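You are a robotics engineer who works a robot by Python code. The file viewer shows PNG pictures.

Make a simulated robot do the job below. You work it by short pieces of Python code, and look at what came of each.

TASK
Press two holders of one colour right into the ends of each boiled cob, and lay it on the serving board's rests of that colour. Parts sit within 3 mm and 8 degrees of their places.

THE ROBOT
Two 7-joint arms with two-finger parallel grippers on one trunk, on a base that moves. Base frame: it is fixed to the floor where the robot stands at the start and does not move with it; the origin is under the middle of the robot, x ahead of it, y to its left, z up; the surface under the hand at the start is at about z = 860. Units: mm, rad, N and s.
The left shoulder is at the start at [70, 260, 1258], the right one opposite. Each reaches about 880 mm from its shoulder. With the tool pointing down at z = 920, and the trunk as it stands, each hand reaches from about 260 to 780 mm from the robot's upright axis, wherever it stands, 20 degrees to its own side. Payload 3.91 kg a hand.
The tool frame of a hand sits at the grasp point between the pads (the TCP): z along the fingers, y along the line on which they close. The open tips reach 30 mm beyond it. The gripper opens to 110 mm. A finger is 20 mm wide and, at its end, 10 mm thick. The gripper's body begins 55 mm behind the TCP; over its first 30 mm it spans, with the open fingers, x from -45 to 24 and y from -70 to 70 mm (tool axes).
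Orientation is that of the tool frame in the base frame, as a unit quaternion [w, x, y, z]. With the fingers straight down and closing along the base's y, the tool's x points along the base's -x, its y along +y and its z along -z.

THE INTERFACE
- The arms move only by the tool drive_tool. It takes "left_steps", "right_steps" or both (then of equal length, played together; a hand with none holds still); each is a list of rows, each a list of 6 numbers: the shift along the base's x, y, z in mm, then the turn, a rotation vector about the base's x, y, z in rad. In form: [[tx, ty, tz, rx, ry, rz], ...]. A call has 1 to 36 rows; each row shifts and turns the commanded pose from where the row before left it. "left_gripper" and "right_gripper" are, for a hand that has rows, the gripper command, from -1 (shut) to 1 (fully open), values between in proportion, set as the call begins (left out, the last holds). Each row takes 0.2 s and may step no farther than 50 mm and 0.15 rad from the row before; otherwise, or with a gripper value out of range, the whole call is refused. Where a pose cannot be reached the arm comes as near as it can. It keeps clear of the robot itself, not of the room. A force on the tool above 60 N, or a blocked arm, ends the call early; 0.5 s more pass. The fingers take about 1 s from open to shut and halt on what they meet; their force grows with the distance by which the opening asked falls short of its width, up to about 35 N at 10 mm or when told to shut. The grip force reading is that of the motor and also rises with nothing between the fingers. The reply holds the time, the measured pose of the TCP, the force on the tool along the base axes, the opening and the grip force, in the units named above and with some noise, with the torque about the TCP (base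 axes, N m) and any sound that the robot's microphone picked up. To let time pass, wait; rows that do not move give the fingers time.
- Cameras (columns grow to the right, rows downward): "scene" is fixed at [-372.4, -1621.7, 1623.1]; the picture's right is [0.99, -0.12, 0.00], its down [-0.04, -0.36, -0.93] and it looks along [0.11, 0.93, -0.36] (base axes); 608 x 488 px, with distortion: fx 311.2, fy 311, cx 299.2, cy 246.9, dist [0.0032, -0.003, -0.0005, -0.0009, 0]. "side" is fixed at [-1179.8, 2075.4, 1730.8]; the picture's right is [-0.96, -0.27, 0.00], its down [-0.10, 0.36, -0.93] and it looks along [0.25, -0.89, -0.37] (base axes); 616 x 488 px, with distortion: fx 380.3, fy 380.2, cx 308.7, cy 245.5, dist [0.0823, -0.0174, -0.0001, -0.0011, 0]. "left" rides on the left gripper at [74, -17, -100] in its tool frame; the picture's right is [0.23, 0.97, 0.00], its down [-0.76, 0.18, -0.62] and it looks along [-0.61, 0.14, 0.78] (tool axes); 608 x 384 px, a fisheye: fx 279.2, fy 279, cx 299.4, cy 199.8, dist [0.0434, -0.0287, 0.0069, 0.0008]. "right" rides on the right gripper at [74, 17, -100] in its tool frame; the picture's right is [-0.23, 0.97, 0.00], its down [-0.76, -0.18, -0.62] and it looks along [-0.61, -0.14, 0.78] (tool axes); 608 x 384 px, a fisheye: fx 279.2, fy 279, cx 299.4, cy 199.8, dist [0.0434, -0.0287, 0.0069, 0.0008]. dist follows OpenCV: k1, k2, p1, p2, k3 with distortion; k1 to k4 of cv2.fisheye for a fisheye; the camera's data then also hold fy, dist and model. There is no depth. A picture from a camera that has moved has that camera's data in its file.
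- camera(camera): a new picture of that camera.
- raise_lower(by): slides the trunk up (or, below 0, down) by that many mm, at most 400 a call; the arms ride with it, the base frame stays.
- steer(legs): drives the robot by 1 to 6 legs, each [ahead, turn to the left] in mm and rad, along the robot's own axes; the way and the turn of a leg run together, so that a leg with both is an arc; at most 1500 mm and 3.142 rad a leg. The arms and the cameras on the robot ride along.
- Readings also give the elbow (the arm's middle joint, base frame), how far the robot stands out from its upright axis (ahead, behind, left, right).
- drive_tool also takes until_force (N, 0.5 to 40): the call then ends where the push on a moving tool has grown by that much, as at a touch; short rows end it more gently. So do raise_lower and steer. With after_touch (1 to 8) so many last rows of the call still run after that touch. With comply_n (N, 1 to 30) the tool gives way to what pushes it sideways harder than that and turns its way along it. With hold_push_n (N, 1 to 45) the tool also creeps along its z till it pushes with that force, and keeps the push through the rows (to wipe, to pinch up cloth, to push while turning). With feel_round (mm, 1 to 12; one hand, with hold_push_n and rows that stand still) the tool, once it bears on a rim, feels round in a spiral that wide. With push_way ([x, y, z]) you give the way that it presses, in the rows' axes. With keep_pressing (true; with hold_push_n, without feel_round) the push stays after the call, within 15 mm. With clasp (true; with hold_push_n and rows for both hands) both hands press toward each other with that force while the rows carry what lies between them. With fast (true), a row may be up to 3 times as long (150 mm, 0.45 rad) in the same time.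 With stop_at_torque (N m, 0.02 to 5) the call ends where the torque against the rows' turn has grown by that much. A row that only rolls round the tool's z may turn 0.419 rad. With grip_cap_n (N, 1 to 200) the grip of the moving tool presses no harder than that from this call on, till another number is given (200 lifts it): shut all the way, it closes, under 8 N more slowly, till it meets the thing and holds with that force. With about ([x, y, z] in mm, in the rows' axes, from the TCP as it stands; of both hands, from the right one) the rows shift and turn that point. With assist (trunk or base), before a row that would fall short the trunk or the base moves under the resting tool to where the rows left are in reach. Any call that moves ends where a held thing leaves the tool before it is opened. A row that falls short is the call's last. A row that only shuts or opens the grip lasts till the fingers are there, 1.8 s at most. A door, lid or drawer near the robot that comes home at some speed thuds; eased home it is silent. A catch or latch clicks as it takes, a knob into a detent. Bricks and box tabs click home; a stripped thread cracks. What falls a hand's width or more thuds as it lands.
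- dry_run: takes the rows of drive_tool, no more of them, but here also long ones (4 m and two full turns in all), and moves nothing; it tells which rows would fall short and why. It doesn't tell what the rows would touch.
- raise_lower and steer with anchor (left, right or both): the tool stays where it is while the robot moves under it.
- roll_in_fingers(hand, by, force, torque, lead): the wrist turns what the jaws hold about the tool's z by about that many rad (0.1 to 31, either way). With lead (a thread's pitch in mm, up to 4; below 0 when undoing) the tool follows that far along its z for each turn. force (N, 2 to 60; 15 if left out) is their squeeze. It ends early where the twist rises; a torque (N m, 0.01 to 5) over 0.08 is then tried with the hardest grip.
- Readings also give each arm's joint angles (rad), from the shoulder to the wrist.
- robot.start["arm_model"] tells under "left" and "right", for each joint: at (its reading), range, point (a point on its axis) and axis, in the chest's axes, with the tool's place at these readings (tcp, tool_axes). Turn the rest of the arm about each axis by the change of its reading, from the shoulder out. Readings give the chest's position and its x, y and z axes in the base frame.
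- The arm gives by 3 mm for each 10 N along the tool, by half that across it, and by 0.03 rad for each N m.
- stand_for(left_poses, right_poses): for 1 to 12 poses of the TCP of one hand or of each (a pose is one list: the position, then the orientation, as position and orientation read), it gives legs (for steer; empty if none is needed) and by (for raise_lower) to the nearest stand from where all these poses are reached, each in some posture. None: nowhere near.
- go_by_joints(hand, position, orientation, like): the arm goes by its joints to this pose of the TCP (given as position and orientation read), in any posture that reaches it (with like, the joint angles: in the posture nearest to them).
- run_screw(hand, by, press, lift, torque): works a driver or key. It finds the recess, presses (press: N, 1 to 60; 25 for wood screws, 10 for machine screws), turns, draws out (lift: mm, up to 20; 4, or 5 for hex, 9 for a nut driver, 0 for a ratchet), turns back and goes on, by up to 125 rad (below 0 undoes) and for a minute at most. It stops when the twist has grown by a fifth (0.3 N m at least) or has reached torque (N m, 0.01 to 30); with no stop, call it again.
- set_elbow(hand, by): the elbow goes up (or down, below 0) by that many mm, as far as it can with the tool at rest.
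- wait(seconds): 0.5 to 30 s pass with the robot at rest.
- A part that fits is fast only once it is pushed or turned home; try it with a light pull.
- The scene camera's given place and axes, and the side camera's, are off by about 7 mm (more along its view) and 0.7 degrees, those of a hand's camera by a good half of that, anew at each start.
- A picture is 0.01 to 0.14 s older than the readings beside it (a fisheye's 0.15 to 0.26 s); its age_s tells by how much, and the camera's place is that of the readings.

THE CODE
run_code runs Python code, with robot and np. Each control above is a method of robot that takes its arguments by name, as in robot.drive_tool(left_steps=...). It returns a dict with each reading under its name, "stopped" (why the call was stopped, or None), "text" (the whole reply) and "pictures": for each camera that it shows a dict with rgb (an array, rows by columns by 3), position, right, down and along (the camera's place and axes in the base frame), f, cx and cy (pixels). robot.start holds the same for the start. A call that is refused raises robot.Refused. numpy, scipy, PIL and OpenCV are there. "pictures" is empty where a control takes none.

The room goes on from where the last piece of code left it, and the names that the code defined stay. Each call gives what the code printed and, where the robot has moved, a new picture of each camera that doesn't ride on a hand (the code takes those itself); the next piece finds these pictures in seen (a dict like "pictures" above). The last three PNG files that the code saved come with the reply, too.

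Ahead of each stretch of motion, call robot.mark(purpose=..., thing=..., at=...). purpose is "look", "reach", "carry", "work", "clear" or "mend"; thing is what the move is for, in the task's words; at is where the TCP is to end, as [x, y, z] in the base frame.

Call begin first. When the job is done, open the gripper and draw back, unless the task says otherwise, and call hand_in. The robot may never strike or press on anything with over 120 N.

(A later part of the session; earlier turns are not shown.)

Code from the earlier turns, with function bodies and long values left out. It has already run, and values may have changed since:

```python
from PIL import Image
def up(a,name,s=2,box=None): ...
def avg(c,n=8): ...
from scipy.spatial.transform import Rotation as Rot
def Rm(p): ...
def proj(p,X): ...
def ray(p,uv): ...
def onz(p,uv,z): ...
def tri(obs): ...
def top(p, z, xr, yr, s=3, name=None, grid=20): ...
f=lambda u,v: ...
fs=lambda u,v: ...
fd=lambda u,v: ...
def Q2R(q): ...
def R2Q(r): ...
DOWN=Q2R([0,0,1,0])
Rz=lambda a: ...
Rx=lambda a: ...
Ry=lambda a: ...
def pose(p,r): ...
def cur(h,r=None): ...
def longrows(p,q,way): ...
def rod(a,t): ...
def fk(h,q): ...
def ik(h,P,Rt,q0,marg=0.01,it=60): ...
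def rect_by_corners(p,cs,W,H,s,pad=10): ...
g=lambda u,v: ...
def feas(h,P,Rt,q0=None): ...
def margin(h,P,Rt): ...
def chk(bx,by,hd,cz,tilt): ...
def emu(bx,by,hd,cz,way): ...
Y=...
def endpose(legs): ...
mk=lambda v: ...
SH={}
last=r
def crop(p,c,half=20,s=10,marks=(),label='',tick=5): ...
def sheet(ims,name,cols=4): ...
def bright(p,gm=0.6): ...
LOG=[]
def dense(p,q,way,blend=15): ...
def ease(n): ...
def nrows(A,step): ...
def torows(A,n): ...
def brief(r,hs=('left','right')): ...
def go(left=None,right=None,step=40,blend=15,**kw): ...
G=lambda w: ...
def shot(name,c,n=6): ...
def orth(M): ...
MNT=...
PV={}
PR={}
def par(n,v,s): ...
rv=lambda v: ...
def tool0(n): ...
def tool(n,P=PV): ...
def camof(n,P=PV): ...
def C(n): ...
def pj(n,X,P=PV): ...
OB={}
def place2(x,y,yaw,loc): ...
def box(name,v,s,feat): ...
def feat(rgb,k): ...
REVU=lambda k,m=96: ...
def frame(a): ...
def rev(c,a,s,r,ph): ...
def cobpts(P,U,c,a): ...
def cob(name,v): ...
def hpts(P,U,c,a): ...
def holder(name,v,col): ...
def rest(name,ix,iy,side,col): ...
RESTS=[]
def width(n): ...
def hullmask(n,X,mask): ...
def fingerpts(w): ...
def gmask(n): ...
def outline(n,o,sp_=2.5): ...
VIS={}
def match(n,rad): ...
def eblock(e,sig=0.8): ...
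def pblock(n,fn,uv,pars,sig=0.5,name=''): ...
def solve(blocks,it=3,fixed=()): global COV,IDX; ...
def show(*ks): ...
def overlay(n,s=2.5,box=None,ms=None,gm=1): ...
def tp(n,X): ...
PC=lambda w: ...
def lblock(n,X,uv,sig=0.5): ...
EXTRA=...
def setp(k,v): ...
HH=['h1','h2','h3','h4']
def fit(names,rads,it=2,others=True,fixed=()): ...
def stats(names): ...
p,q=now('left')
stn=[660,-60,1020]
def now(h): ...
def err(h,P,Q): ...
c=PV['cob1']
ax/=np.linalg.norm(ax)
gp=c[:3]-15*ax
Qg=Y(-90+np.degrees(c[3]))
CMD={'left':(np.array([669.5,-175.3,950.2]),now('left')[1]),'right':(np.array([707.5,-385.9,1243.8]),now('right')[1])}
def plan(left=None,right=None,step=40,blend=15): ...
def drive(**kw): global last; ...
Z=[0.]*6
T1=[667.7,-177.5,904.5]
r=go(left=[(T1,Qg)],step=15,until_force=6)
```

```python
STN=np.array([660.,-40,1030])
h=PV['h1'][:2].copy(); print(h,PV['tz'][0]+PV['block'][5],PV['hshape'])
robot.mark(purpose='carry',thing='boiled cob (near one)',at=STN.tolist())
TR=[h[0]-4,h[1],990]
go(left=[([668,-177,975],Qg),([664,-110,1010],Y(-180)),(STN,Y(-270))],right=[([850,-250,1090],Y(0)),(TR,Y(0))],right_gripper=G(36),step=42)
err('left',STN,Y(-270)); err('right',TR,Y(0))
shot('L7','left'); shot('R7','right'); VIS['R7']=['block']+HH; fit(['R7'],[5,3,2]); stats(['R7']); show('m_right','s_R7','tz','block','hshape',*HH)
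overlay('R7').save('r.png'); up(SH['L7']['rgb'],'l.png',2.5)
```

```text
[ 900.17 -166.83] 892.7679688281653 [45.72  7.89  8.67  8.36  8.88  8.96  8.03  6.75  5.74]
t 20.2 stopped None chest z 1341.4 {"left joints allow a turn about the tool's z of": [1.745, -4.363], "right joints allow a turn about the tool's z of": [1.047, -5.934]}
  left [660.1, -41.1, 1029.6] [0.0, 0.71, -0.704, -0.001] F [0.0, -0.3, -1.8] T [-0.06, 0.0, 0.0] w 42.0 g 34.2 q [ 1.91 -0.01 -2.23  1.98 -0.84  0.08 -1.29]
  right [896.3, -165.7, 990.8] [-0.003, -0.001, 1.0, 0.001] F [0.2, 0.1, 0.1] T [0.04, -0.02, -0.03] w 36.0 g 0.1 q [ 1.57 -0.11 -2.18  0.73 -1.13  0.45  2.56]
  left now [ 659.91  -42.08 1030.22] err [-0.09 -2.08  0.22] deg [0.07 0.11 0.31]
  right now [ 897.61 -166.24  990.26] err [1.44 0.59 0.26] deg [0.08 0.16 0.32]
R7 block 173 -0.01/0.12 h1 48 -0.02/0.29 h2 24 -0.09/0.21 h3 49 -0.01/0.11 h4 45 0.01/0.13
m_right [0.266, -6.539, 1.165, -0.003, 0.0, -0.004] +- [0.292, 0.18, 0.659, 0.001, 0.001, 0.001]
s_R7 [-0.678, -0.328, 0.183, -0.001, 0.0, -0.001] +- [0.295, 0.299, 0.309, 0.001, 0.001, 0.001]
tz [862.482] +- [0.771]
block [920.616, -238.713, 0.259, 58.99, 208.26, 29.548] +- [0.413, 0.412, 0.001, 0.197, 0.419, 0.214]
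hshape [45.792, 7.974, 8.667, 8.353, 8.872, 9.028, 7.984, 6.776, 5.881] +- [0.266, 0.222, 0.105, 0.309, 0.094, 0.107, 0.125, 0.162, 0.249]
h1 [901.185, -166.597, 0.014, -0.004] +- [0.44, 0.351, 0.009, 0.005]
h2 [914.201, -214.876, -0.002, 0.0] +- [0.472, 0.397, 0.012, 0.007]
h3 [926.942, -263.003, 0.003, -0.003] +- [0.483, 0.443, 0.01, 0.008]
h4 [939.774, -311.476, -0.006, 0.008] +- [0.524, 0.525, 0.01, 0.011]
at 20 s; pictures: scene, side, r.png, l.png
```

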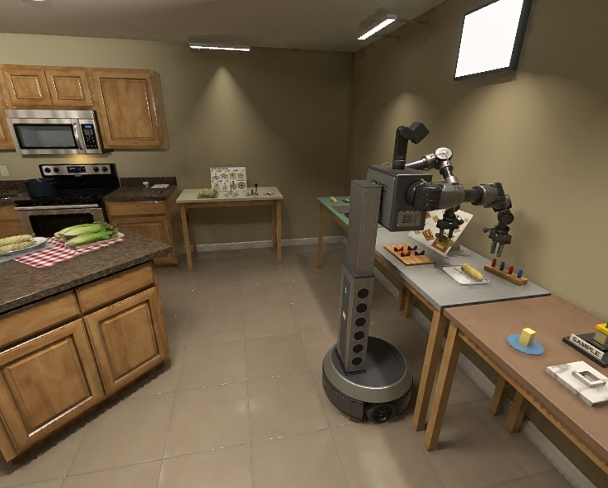

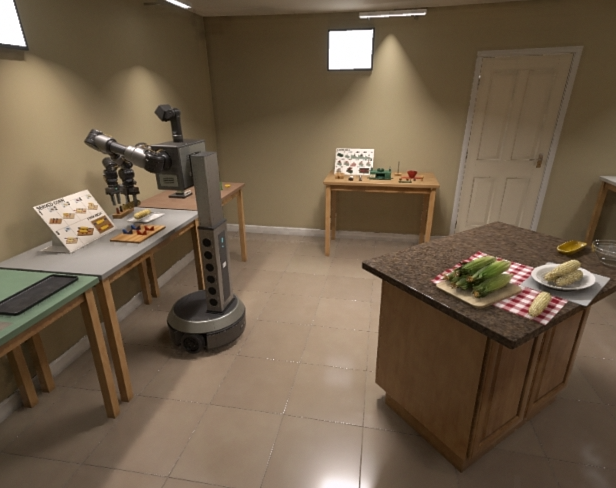

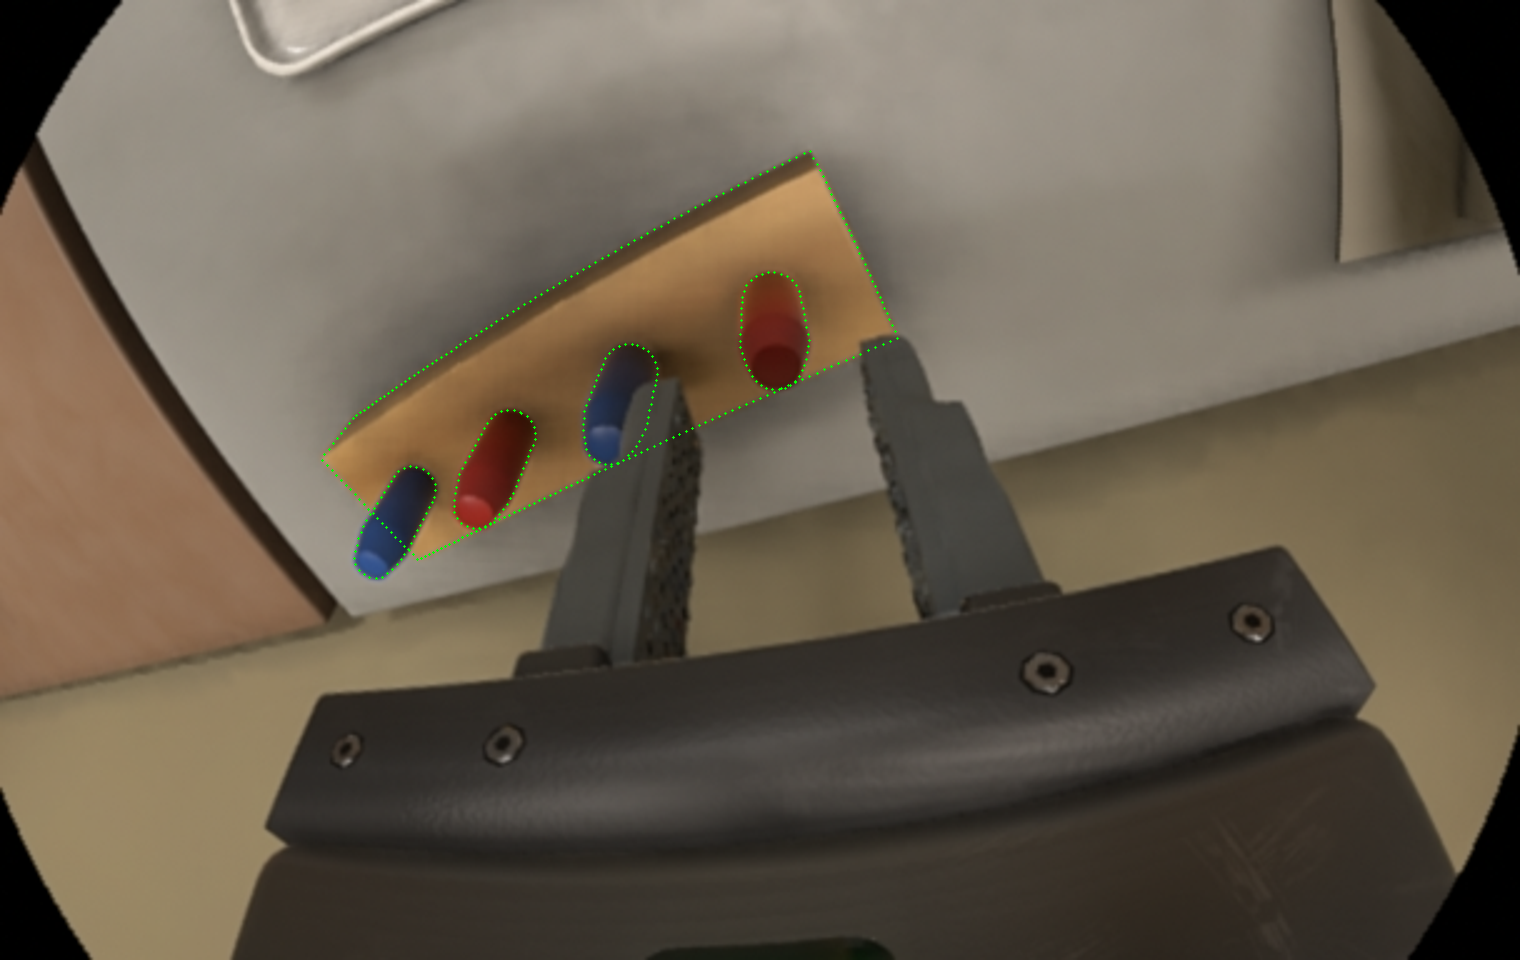

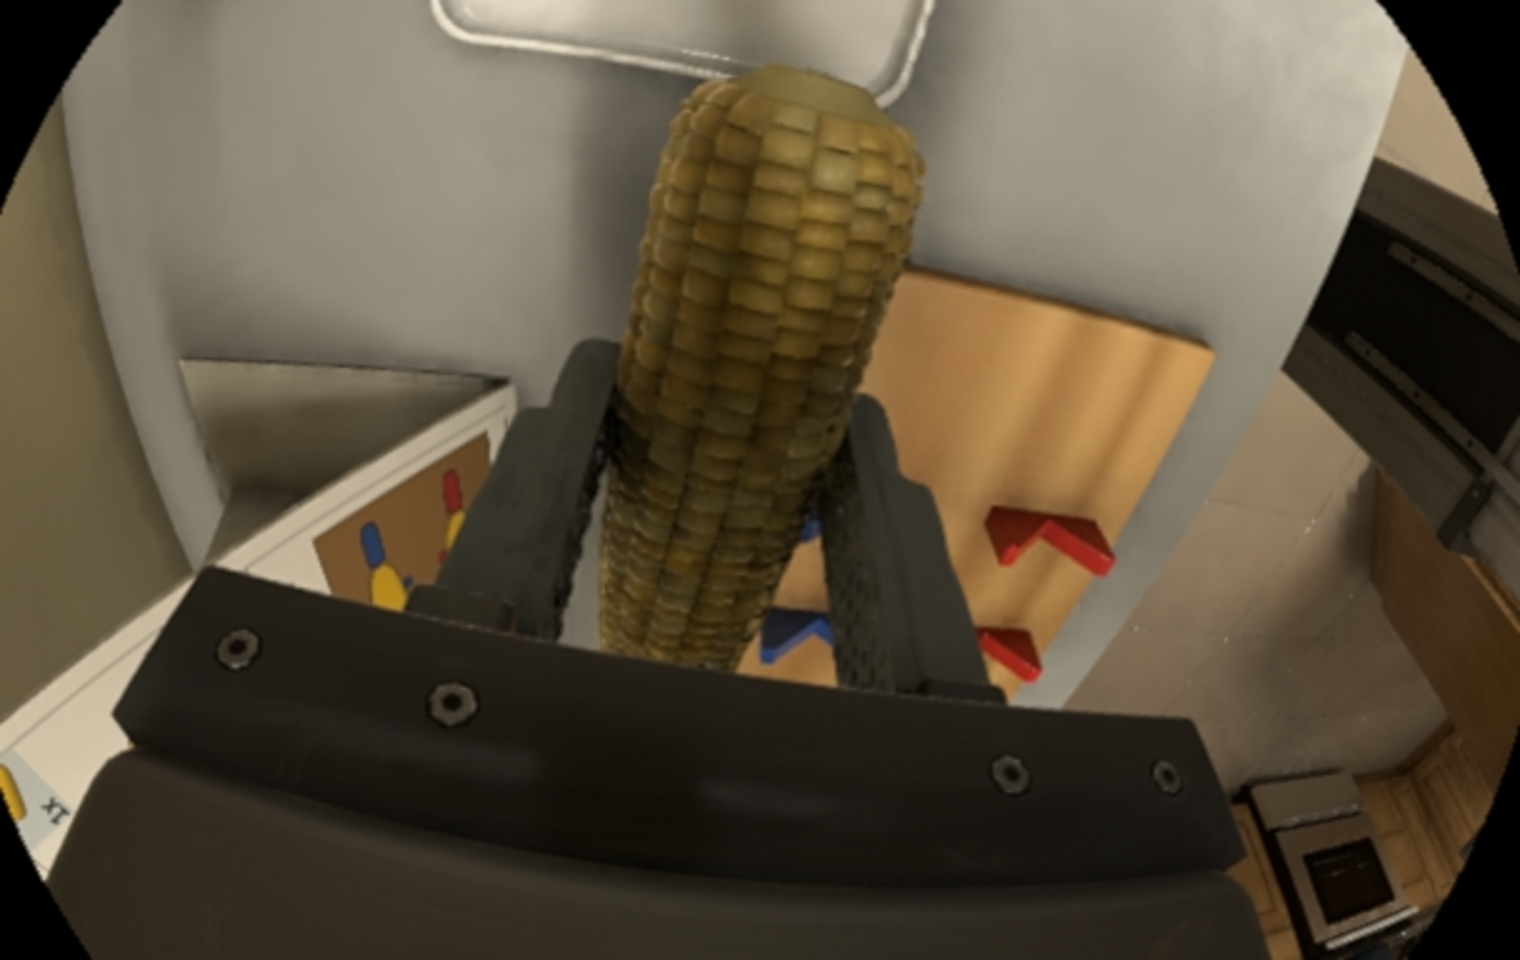

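```python
def other(n,h): return n if SH[n]['cam']==h else ('L' if h=='left' else 'R')+n[1:]
def intool(P,n,h,c,a): o,T=tool(other(n,h),P); return o+T@c,T@a/np.linalg.norm(a)
def heldcob(name,v,s=(3,1,1.5,.03,.03)):
    par(name,v,s)
    def fn(P,U,n): o,T=tool(other(n,'left'),P); q=P[name]; return o+cobpts(P,U,q[:3],np.array([-1,q[3],q[4]]))@T.T
    OB[name]=dict(f=fn,U=REVU(14),pars=lambda n:[name,'cobshape','s_'+other(n,'left')],feat='yel')
o,T=tool('L6'); c=PV['cob1']; a=T.T@np.array([c[3],-1,c[4]]); v=np.r_[T.T@(c[:3]-o),a[1:]]; print(v)
v[1]=0; heldcob('A',v)
VIS['L6']=['A','cob2','block']+HH; VIS['L7']=['A','board']+RESTS
fit(['L6','L7'],[3,2]); stats(['L6','L7']); show('A','m_left','board','rest','tz','s_L7','h1')
TR=[*(PV['h1'][:2]+30*PV['h1'][2:]-[0.8,0.4]),930.5]; print(TR)
robot.mark(purpose='reach',thing='red holder',at=[float(x) for x in TR])
r=go(right=[([TR[0],TR[1],965],Y(0)),(TR,Y(0))],step=18,blend=8); err('right',TR,Y(0))
shot('R8','right'); VIS['R8']=['block']+HH; fit(['R8'],[4,2]); stats(['R8'])
o,T=tool('R8'); hb=T.T@(np.r_[PV['h1'][:2],PV['tz'][0]+PV['block'][5]]-o); print('holder shoulder in tool',hb)
overlay('R8').save('r.png')
```

```text
[-12.78  -1.01  16.57  -0.    -0.01]
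L6 A 151 0.03/0.42 cob2 79 -0.11/0.32 block 92 0.00/0.15 h1 47 -0.03/0.12 h2 45 0.00/0.11 h3 41 -0.01/0.12 h4 16 0.01/0.12
L7 A 111 0.08/0.41 board 93 0.24/0.27
A [-12.775, 0.182, 18.885, -0.004, -0.026] +- [0.292, 0.098, 0.619, 0.001, 0.006]
m_left [0.567, 5.078, 3.837, 0.0, -0.001, -0.005] +- [0.253, 0.164, 0.568, 0.001, 0.001, 0.001]
board [526.978, 101.456, 0.086, 195.367, 295.349, 14.218] +- [0.308, 0.302, 0.001, 0.365, 0.523, 0.563]
rest [47.911, 42.258, 11.081, 29.377, 28.939, 5.32, 4.92, -0.119, -0.267] +- [0.119, 0.092, 0.179, 0.126, 0.417, 0.593, 0.64, 0.141, 0.135]
tz [863.887] +- [0.669]
s_L7 [0.38, -0.464, 0.12, 0.001, -0.001, 0.001] +- [0.327, 0.322, 0.349, 0.001, 0.001, 0.001]
h1 [900.789, -166.167, 0.014, -0.003] +- [0.411, 0.311, 0.009, 0.005]
[np.float64(900.4107270778889), np.float64(-166.6662422208723), 930.5]
t 21.6 stopped None chest z 1343.8 {"right joints allow a turn about the tool's z of": [0.524, -5.76]}
  left [660.4, -40.9, 1029.8] [-0.001, 0.709, -0.705, -0.001] F [-0.2, -0.3, -2.1] T [-0.03, 0.0, -0.02] w 42.0 g 34.5 q [ 1.91 -0.01 -2.23  1.98 -0.84  0.07 -1.29]
  right [901.6, -165.0, 929.6] [-0.004, -0.001, 1.0, 0.001] F [0.3, 0.6, 0.5] T [-0.01, 0.0, -0.01] w 36.0 g 0.0 q [ 1.4  -0.23 -2.34  0.4  -1.07  0.58  2.47]
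  right now [ 901.45 -164.76  929.85] err [ 1.04  1.9  -0.65] deg [0.11 0.24 0.27]
R8 block 151 0.03/0.19 h1 63 0.41/0.53 h2 30 0.04/0.24 h3 50 -0.06/0.28 h4 39 0.04/0.25
holder shoulder in tool [ 0.54 -1.17 40.18]
at 22 s; pictures: scene, side, r.png
```

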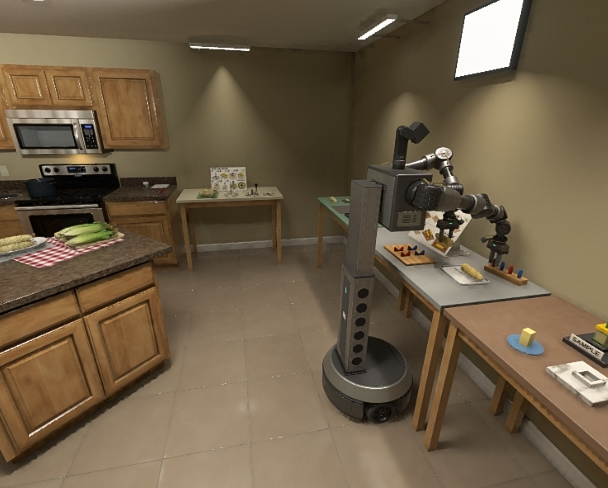

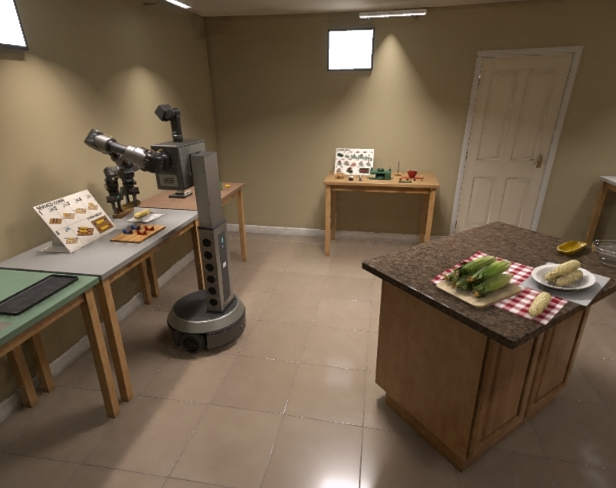

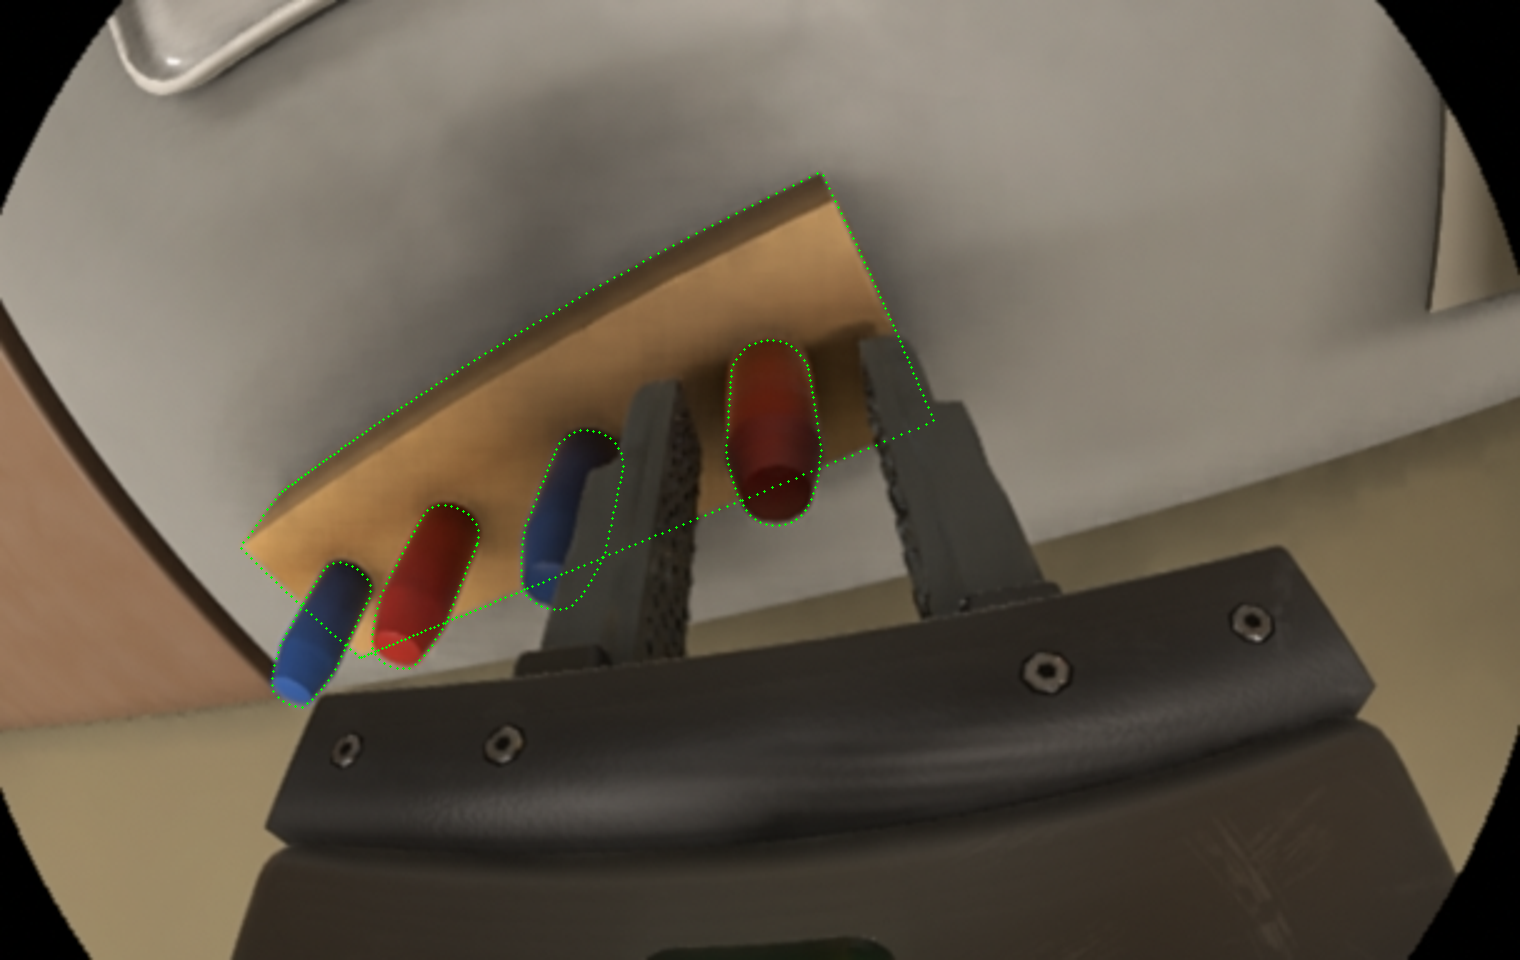

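```python
show('m_right','m_left','s_R8','s_R7','tz','block','hshape','pad')
drive(right_steps=[[0,-1,0,0,0,0]],right_gripper=-1)
if last['right_grasp_force']<25: drive(right_steps=[Z]*3)
shot('R9','right')
QH=Rx(90)*DOWN
PRE=np.array([660,-215,1012.])
robot.mark(purpose='carry',thing='red holder',at=PRE.tolist())
p=CMD['right'][0]
go(right=[([p[0],p[1],995],Y(0)),([790,-235,1020],Rx(50)*DOWN),([690,-245,1012],Rx(88)*DOWN),(PRE,QH)],step=38,blend=12); err('right',PRE,QH)
shot('R10','right'); shot('L10','left')
up(SH['R10']['rgb'],'r.png',2.5); sheet([crop(SH['R9'],(310,150),70,5),crop(SH['R10'],(310,150),70,5)],'a.png')
```

```text
m_right [0.403, -6.439, 0.026, -0.002, 0.001, -0.004] +- [0.251, 0.167, 0.592, 0.001, 0.001, 0.001]
m_left [0.147, 5.215, 4.365, 0.001, 0.0, -0.005] +- [0.248, 0.155, 0.563, 0.001, 0.001, 0.001]
s_R8 [0.437, -0.526, 2.342, -0.001, -0.001, -0.0] +- [0.246, 0.236, 0.281, 0.001, 0.001, 0.001]
s_R7 [-0.548, -0.02, -0.728, -0.001, 0.001, -0.0] +- [0.249, 0.241, 0.275, 0.001, 0.001, 0.001]
tz [862.58] +- [0.658]
block [920.441, -238.491, 0.259, 59.036, 208.291, 29.438] +- [0.346, 0.323, 0.001, 0.168, 0.395, 0.168]
hshape [45.851, 8.247, 8.708, 8.401, 8.838, 9.022, 7.851, 6.684, 5.626] +- [0.214, 0.18, 0.077, 0.311, 0.074, 0.07, 0.096, 0.124, 0.207]
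pad [0.96, 1.281, -0.394] +- [0.008, 0.149, 0.47]
t 22.3 stopped None chest z 1343.8 {"right joints allow a turn about the tool's z of": [0.524, -5.76]}
  left [660.3, -40.7, 1029.8] [-0.001, 0.709, -0.705, -0.001] F [-0.8, 0.6, -1.1] T [-0.02, 0.0, -0.04] w 42.0 g 34.3 q [ 1.91 -0.01 -2.23  1.98 -0.84  0.07 -1.29]
  right [899.7, -165.7, 929.9] [0.0, -0.002, 1.0, 0.0] F [0.7, 0.2, 0.3] T [0.03, -0.03, -0.02] w 17.2 g 35.1 q [ 1.41 -0.22 -2.29  0.42 -1.09  0.53  2.46]
t 26.3 stopped None chest z 1342.3 {"right joints allow a turn about the tool's z of": [0.698, -5.585]}
  left [659.9, -41.2, 1029.8] [-0.001, 0.709, -0.705, -0.001] F [0.0, 0.4, -2.6] T [0.04, 0.01, 0.0] w 42.0 g 34.8 q [ 1.91 -0.01 -2.23  1.98 -0.84  0.07 -1.29]
  right [657.7, -215.4, 1012.1] [0.003, 0.0, 0.706, 0.708] F [0.0, 0.8, -0.6] T [-0.05, -0.02, -0.03] w 17.1 g 35.1 q [ 0.69  0.91 -1.43  1.85 -0.06  0.59  2.33]
  right now [ 658.72 -214.47 1011.67] err [-1.28  0.53 -0.33] deg [ 0.1  -0.31 -0.07]
at 26 s; pictures: scene, side, r.png, a.png
```

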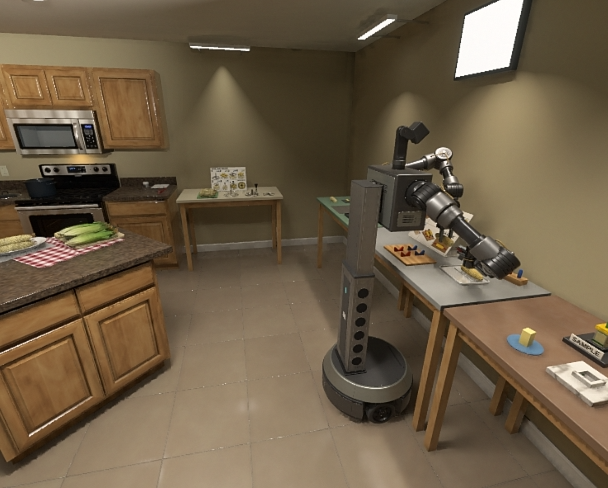

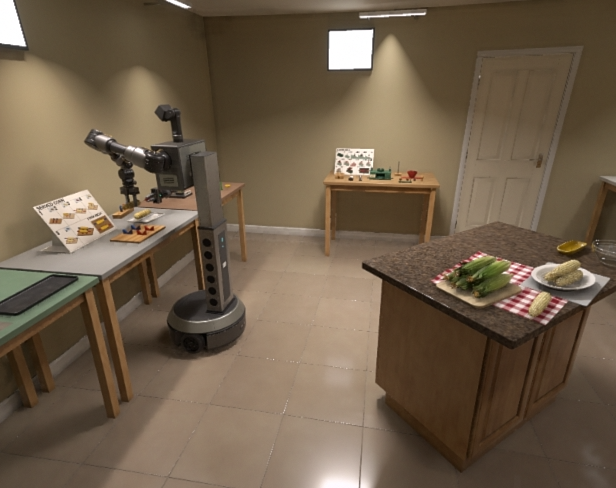

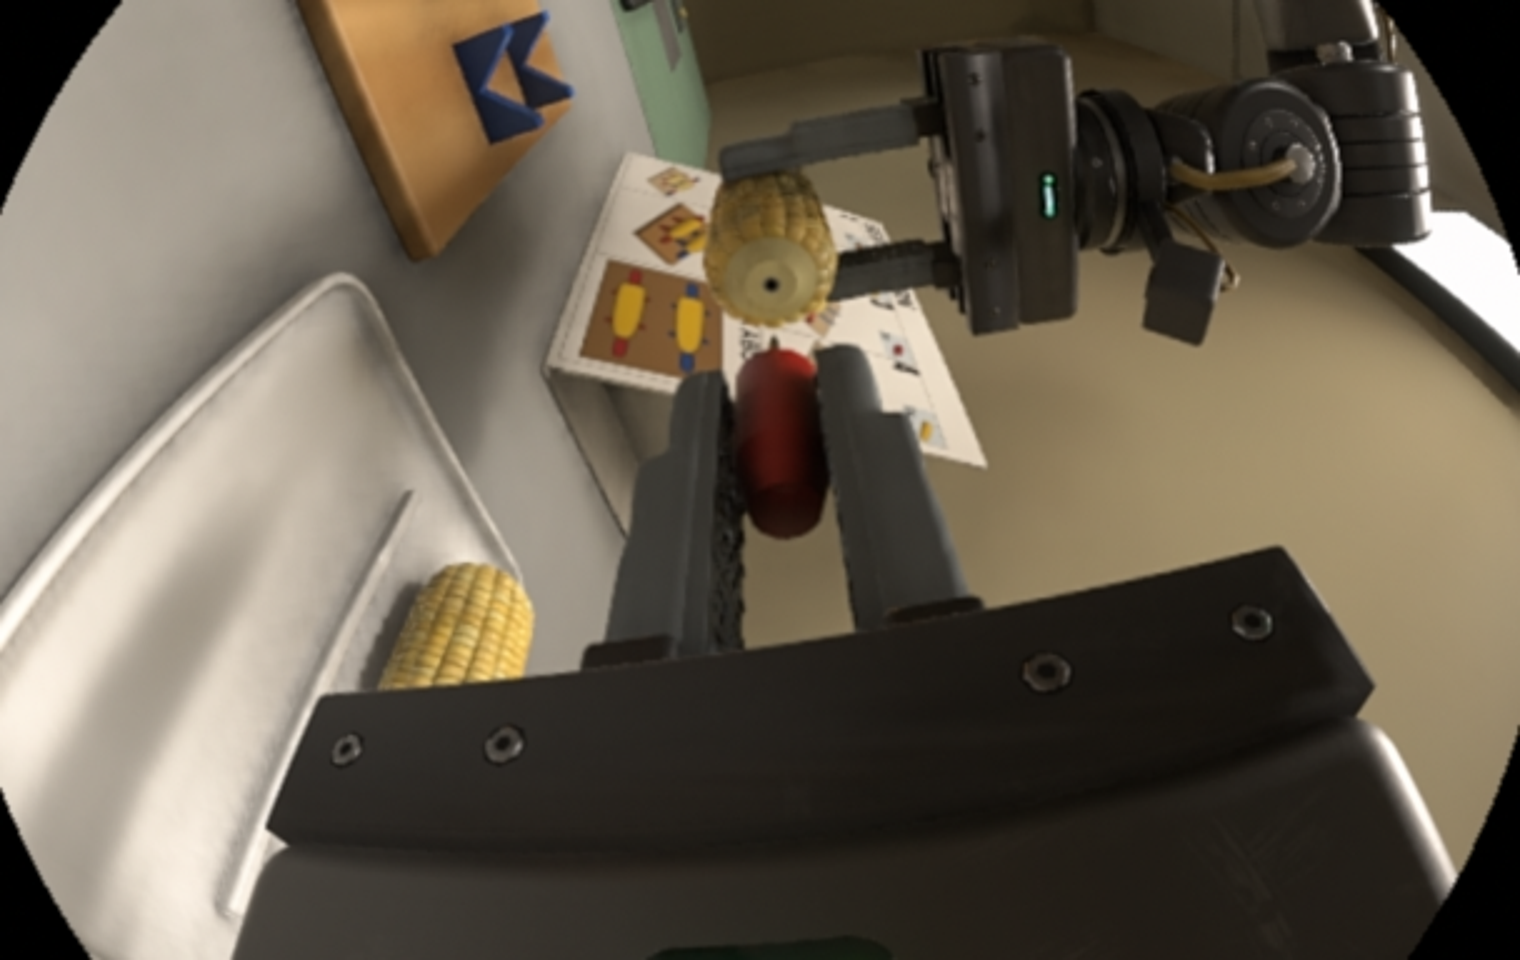

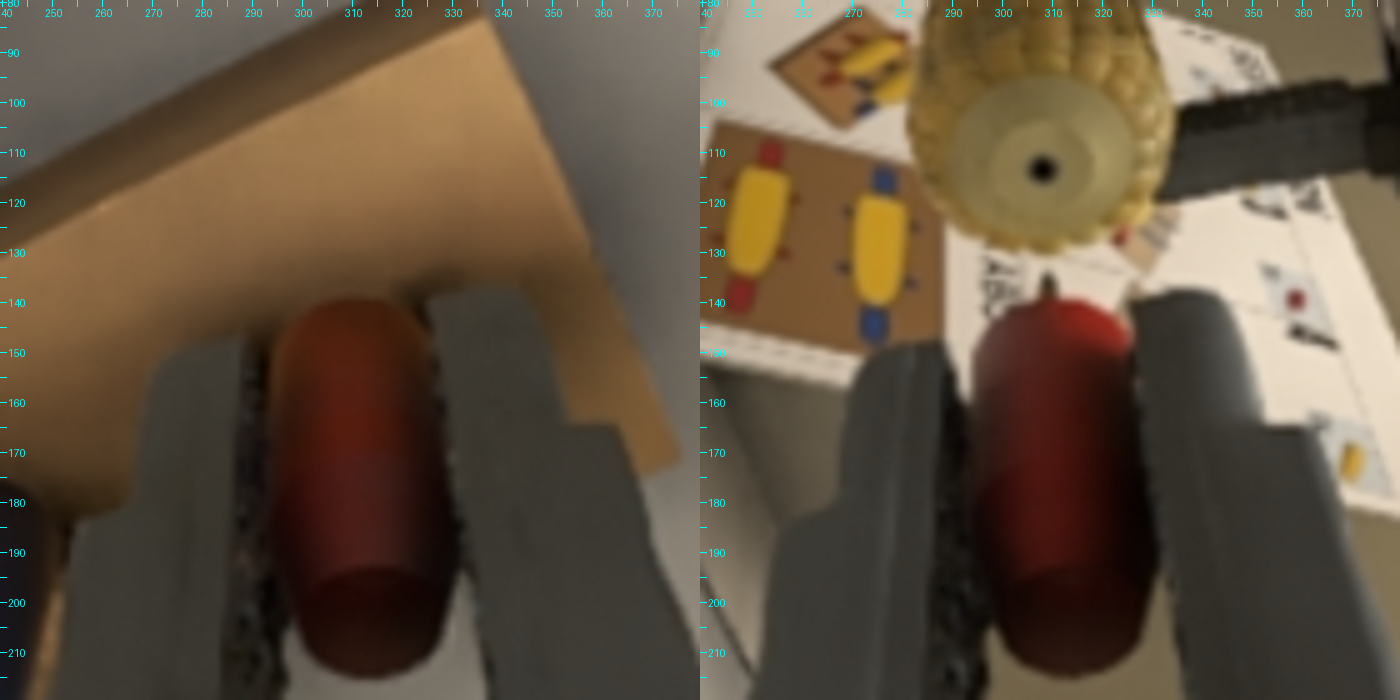

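```python
old=SH['R10']; shot('R10','right',10); shot('L10','left',10)
print(old['position'],SH['R10']['position'],SH['R10']['age_s'])
def blob(p,c,rad=5):
    g=p['rgb'].astype(float).mean(2)
    for _ in range(3):
        u0,v0=int(round(c[0])),int(round(c[1])); yy,xx=np.mgrid[v0-rad:v0+rad+1,u0-rad:u0+rad+1]; a=g[yy,xx]; ins=np.hypot(xx-c[0],yy-c[1])<=rad
        bg=np.percentile(a[ins],75); mn=a[ins].min(); w=np.clip(bg-0.25*(bg-mn)-a,0,None)*ins; c=np.array([(w*xx).sum(),(w*yy).sum()])/w.sum()
    return c
print(blob(old,(308,113)),blob(SH['R10'],(308,113)))
PR['s_R8'][1][:3]=[1,1,3]
for n in ['L3','L4','L5','R7','L1','R1']: PR['s_'+n][1][:3]=[.7,.7,1.2]
def heldh(name,v):
    par(name,v,[2,.5,2,.02,.02])
    def fn(P,U,n): o,T=tool(other(n,'right'),P); q=P[name]; return o+hpts(P,U,q[:3],np.array([-q[3],-q[4],-1]))@T.T
    OB[name]=dict(f=fn,U=REVU(8,48),pars=lambda n:[name,'hshape','s_'+other(n,'right')],feat='red')
heldh('H1',[0,0,38,0,0]); par('spike',[22],[5])
def spike(name,n,frac=1):
    def fn(P): o,T=tool(other(n,'right'),P); q=P[name]; return o+T@(q[:3]+frac*P['spike'][0]*np.array([q[3],q[4],1]))
    return fn
par('ends',[0,0],[1,1])
def hole(name,n,sg):
    def fn(P): o,T=tool(other(n,'left'),P); q=P[name]; return o+T@(q[:3]+sg*(P['cobshape'][0]/2+P['ends'][(sg+1)//2])*np.array([-1,q[3],q[4]]))
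    return fn
VIS['R9']=['block','H1','h2','h3','h4']; VIS['R10']=['H1','A','board']+RESTS; VIS['L10']=['A','board']+RESTS
SH['R10']['ex']=[[(715,140),(940,95),(940,140),(720,185)]]
tool('R10');tool('L10')
print('pred hole',pj('R10',hole('A','R10',-1)(PV)),'pred tip',pj('R10',spike('H1','R10')(PV)))
EXTRA.append(pblock('R10',hole('A','R10',-1),blob(SH['R10'],(308,113)),['A','cobshape','ends','s_L10'],0.2,'hole'))
fit(['R9','R10','L10'],[4,3,2]); fit(list(VIS),[2]); stats(['R8','R9','R10','L10'])
show('m_right','m_left','s_R9','s_R10','s_L10','A','H1','ends','cobshape','hshape','board')
sheet([crop(SH['R10'],(309,125),22,18,[pj('R10',hole('A','R10',-1)(PV)),pj('R10',spike('H1','R10')(PV))]),overlay('R10',3.6,(110,0,350,220))],'r.png')
```

```text
[ 584.5 -314.8 1028.4] [ 584.5 -314.8 1028.4] 0.224
[308.12 113.47] [308.12 113.47]
pred hole [304.03 113.2 ] pred tip [308.59 134.3 ]
R8 block 167 -0.06/0.10 h1 71 0.12/0.25 h2 33 -0.02/0.10 h3 64 -0.06/0.10 h4 50 -0.04/0.18
R9 block 179 -0.01/0.13 H1 26 -0.15/0.18 h2 42 -0.08/0.15 h3 61 -0.08/0.17 h4 48 -0.06/0.17
R10 H1 25 0.10/0.19 A 42 0.10/0.99 board 82 -0.02/0.13
L10 A 115 0.08/0.38 board 92 -0.01/0.12
m_right [0.248, -6.694, 1.521, -0.003, -0.0, -0.005] +- [0.226, 0.155, 0.365, 0.001, 0.001, 0.001]
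m_left [-0.043, 5.097, 4.437, 0.001, 0.001, -0.006] +- [0.227, 0.146, 0.373, 0.001, 0.001, 0.001]
s_R9 [-0.78, -1.055, -0.127, -0.001, 0.0, -0.0] +- [0.257, 0.238, 0.286, 0.001, 0.001, 0.001]
s_R10 [-0.145, 0.409, -0.258, 0.001, 0.001, 0.0] +- [0.291, 0.365, 0.348, 0.001, 0.001, 0.001]
s_L10 [-0.108, 0.217, 0.82, -0.001, -0.001, -0.0] +- [0.272, 0.288, 0.277, 0.001, 0.001, 0.001]
A [-13.439, 0.197, 19.199, -0.001, -0.005] +- [0.287, 0.092, 0.414, 0.001, 0.004]
H1 [-0.032, 0.04, 37.631, 0.002, -0.004] +- [0.614, 0.243, 1.252, 0.014, 0.006]
ends [0.934, 0.0] +- [0.655, 1.0]
cobshape [164.19, 6.958, 13.0, 15.448, 19.66, 21.296, 21.749, 22.058, 21.868, 20.893, 19.158, 17.143, 14.041, 9.96, 5.18] +- [0.478, 0.235, 1.5, 0.128, 0.074, 0.064, 0.061, 0.065, 0.082, 0.077, 0.102, 0.157, 0.215, 0.363, 0.619]
hshape [45.815, 8.113, 8.713, 9.8, 10.0, 9.014, 8.001, 6.8, 6.014] +- [0.188, 0.15, 0.062, 1.0, 1.0, 0.052, 0.08, 0.097, 0.155]
board [526.913, 101.804, 0.086, 195.1, 294.247, 15.566] +- [0.277, 0.311, 0.001, 0.309, 0.456, 0.33]
at 26 s; pictures: r.png
```

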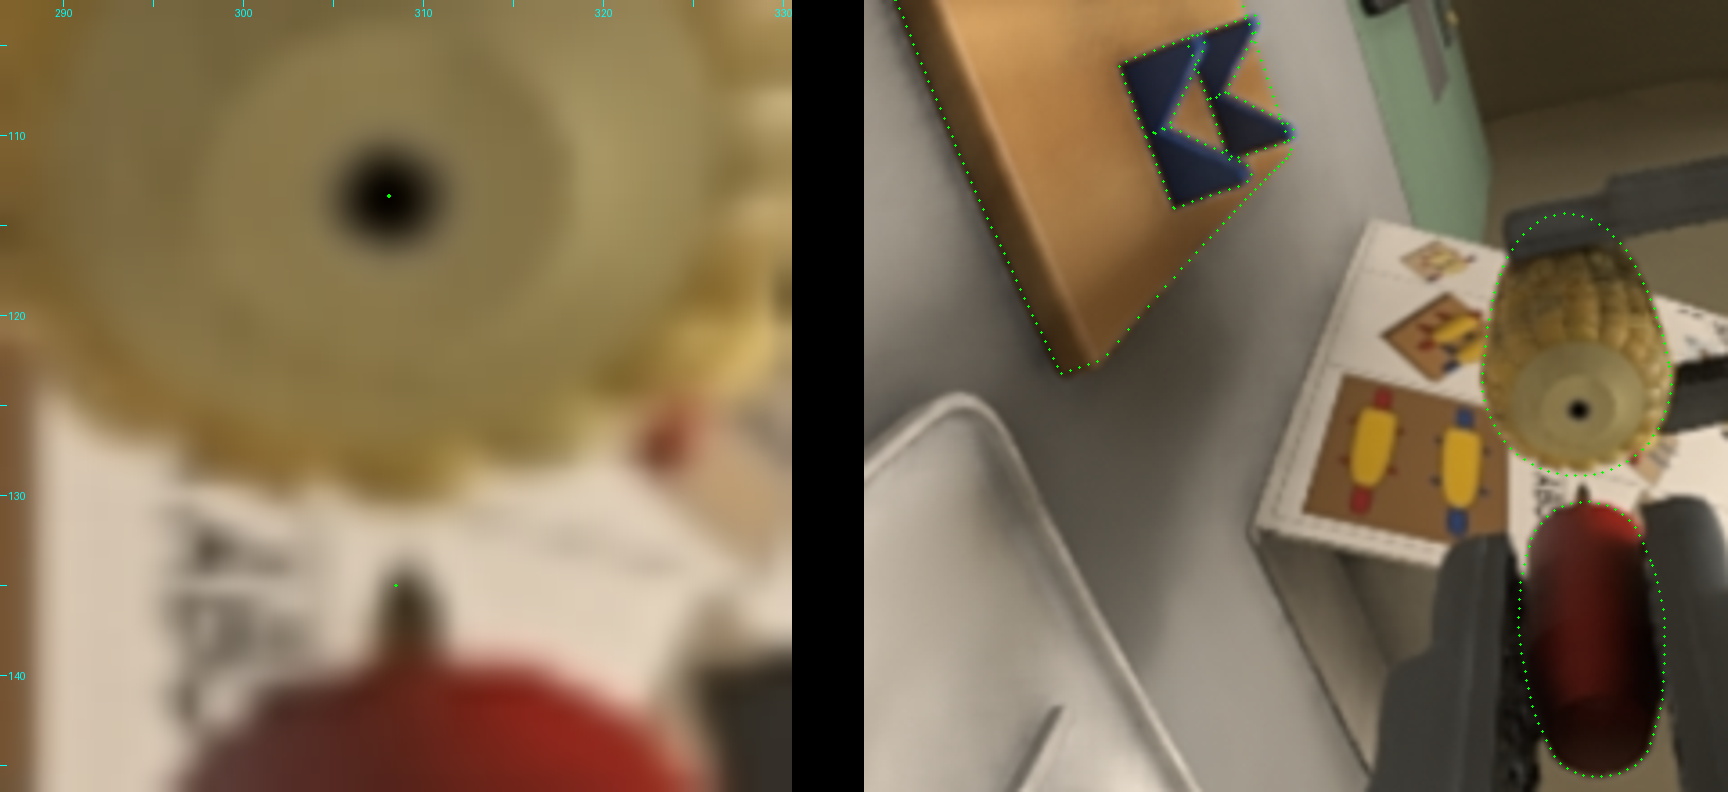

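```python
EXTRA.append(pblock('R10',spike('H1','R10'),(309.15,133.7),['H1','spike'],0.3,'tip'))
fit(['R10'],[2]); show('H1','spike')
def rel(n,Hn,An,sg,uvh=None):
    o,T=tool(n); hw=hole(An,n,sg)(PV); ax=hole(An,n,-sg)(PV)-hw; ax/=np.linalg.norm(ax)
    if uvh is not None:
        c=C(n); v=ray(c,uvh); hw2=c['position']+v*((hw-c['position'])@ax)/(v@ax); print('hole by model',hw,'by ray',hw2); hw=hw2
    tw=spike(Hn,n)(PV); ha=tw-spike(Hn,n,0)(PV); ha/=np.linalg.norm(ha)
    print('tip->hole',hw-tw,'cob axis',np.round(ax,3).tolist(),'holder axis',np.round(ha,3).tolist(),'hole in tool',T.T@(hw-o))
    return hw-tw,ax,ha
d,ax,ha=rel('R10','H1','A',-1,blob(SH['R10'],(308,113)))
TR=now('right')[0]+d-6*ax; print(TR,CMD['right'][0],now('right')[0])
robot.mark(purpose='carry',thing='red holder',at=TR.tolist())
rows=plan(right=[(CMD['right'][0]+d-6*ax-[0.6,0,0],QH)],step=14)['right_steps']+[Z]
drive(right_steps=rows); err('right',TR,QH)
shot('R11','right',8); shot('L11','left',8)
sheet([crop(SH['R11'],(309,130),30,12,[pj('R11',hole('A','R11',-1)(PV)),pj('R11',spike('H1','R11')(PV))]),crop(SH['L11'],(325,30),30,12,[pj('L11',hole('A','L11',-1)(PV)),pj('L11',spike('H1','L11')(PV))])],'r.png')
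```

```text
H1 [-0.005, 0.268, 37.621, 0.003, 0.003] +- [0.616, 0.164, 1.245, 0.014, 0.004]
spike [23.711] +- [1.054]
hole by model [ 660.99 -110.97 1012.29] by ray [ 661.05 -110.97 1012.27]
tip->hole [ 2.46 41.74  0.35] cob axis [-0.002, 1.0, 0.006] holder axis [-0.001, 1.0, 0.006] hole in tool [ -2.36   0.54 103.08]
[ 661.2  -178.72 1011.99] [ 660. -215. 1012.] [ 658.72 -214.47 1011.67]
t 27.3 stopped None chest z 1342.3 {"right joints allow a turn about the tool's z of": [0.698, -5.585]}
  left [659.8, -40.8, 1029.9] [-0.001, 0.709, -0.705, -0.001] F [0.1, -0.1, -2.6] T [-0.03, 0.0, -0.03] w 42.0 g 34.9 q [ 1.91 -0.01 -2.23  1.98 -0.84  0.07 -1.29]
  right [659.9, -177.6, 1012.7] [0.003, -0.001, 0.706, 0.708] F [0.3, 0.4, -0.2] T [-0.01, -0.02, 0.0] w 17.1 g 35.4 q [ 0.71  0.83 -1.45  1.84 -0.04  0.52  2.34]
  right now [ 660.53 -177.14 1012.99] err [-0.67  1.58  1.  ] deg [ 0.08 -0.35 -0.13]
at 27 s; pictures: scene, side, r.png
```

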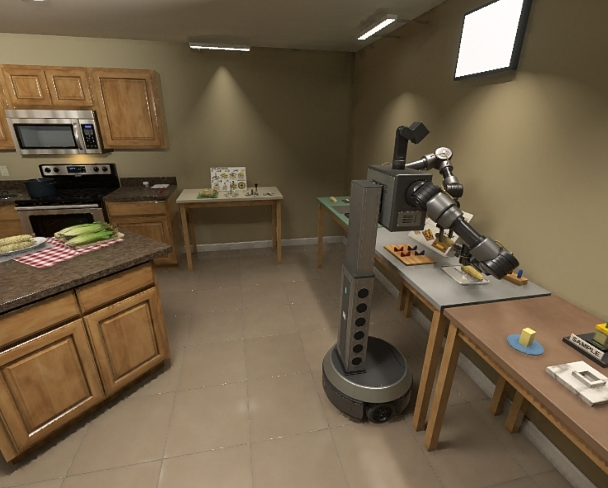

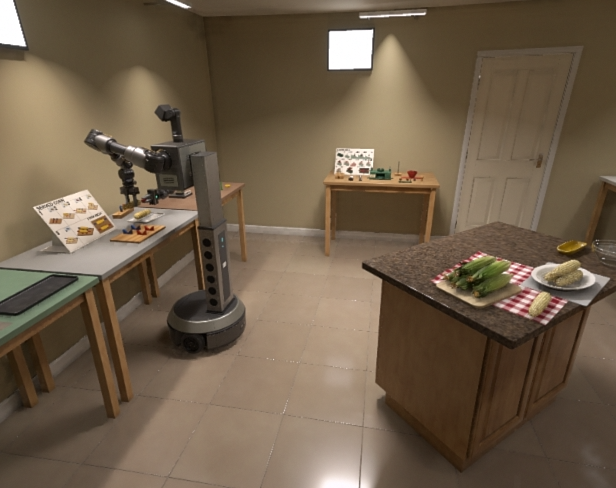

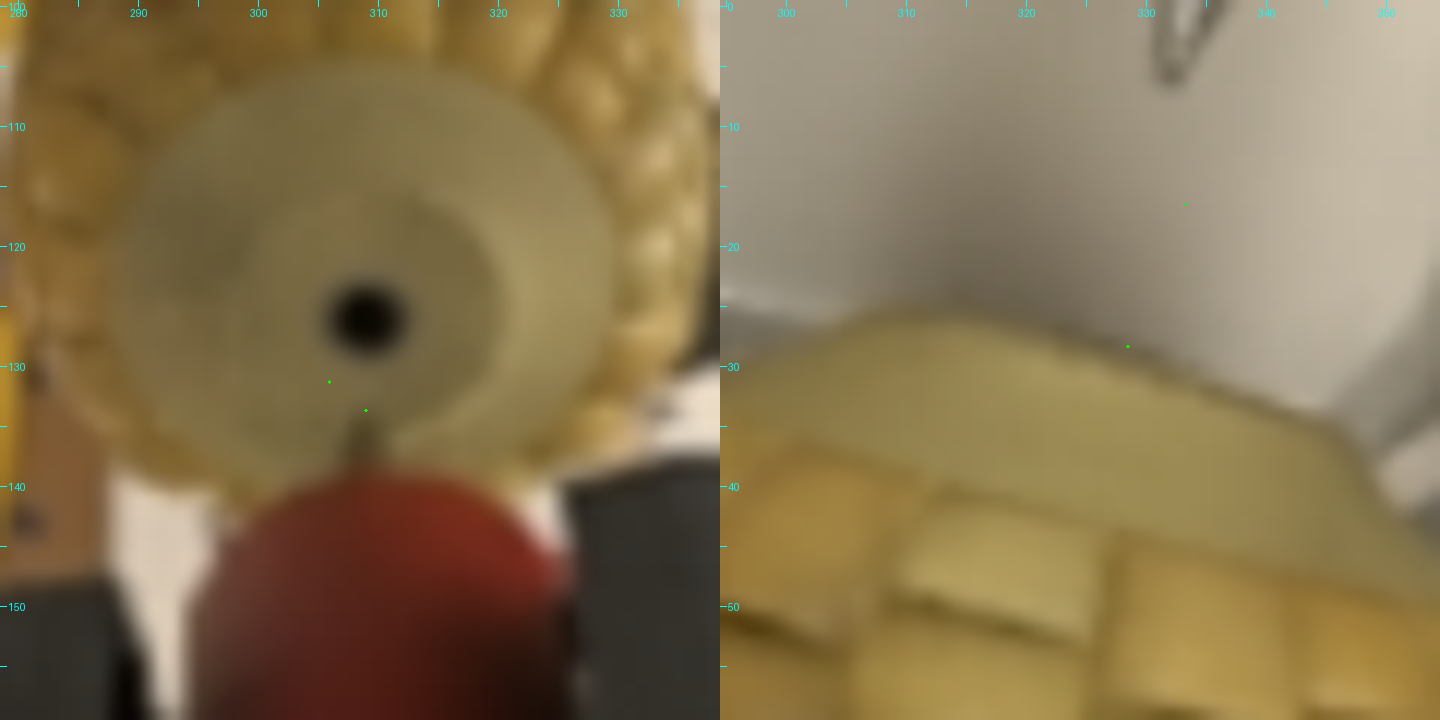

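```python
oR,oL=SH['R11'],SH['L11']; shot('R11','right',8); shot('L11','left',8)
print(oR['position'],SH['R11']['position'],blob(oR,(309,126),6),blob(SH['R11'],(309,126),6))
sheet([crop(SH['R11'],(309,130),30,12,[pj('R11',hole('A','R11',-1)(PV)),pj('R11',spike('H1','R11')(PV))]),crop(SH['L11'],(325,30),30,12,[pj('L11',hole('A','L11',-1)(PV)),pj('L11',spike('H1','L11')(PV))])],'r.png')
print(tool0('L10')[0],tool0('L11')[0],tool0('R10')[0],tool0('R11')[0])
up(SH['L11']['rgb'],'l.png',2)
```

```text
[ 586.2 -277.4 1029.7] [ 586.2 -277.4 1029.7] [309.08 126.19] [309.08 126.19]
[ 661.13  -41.69 1031.14] [ 660.95  -41.23 1031.21] [ 658.72 -214.47 1011.67] [ 660.53 -177.14 1012.99]
at 27 s; pictures: r.png, l.png
```

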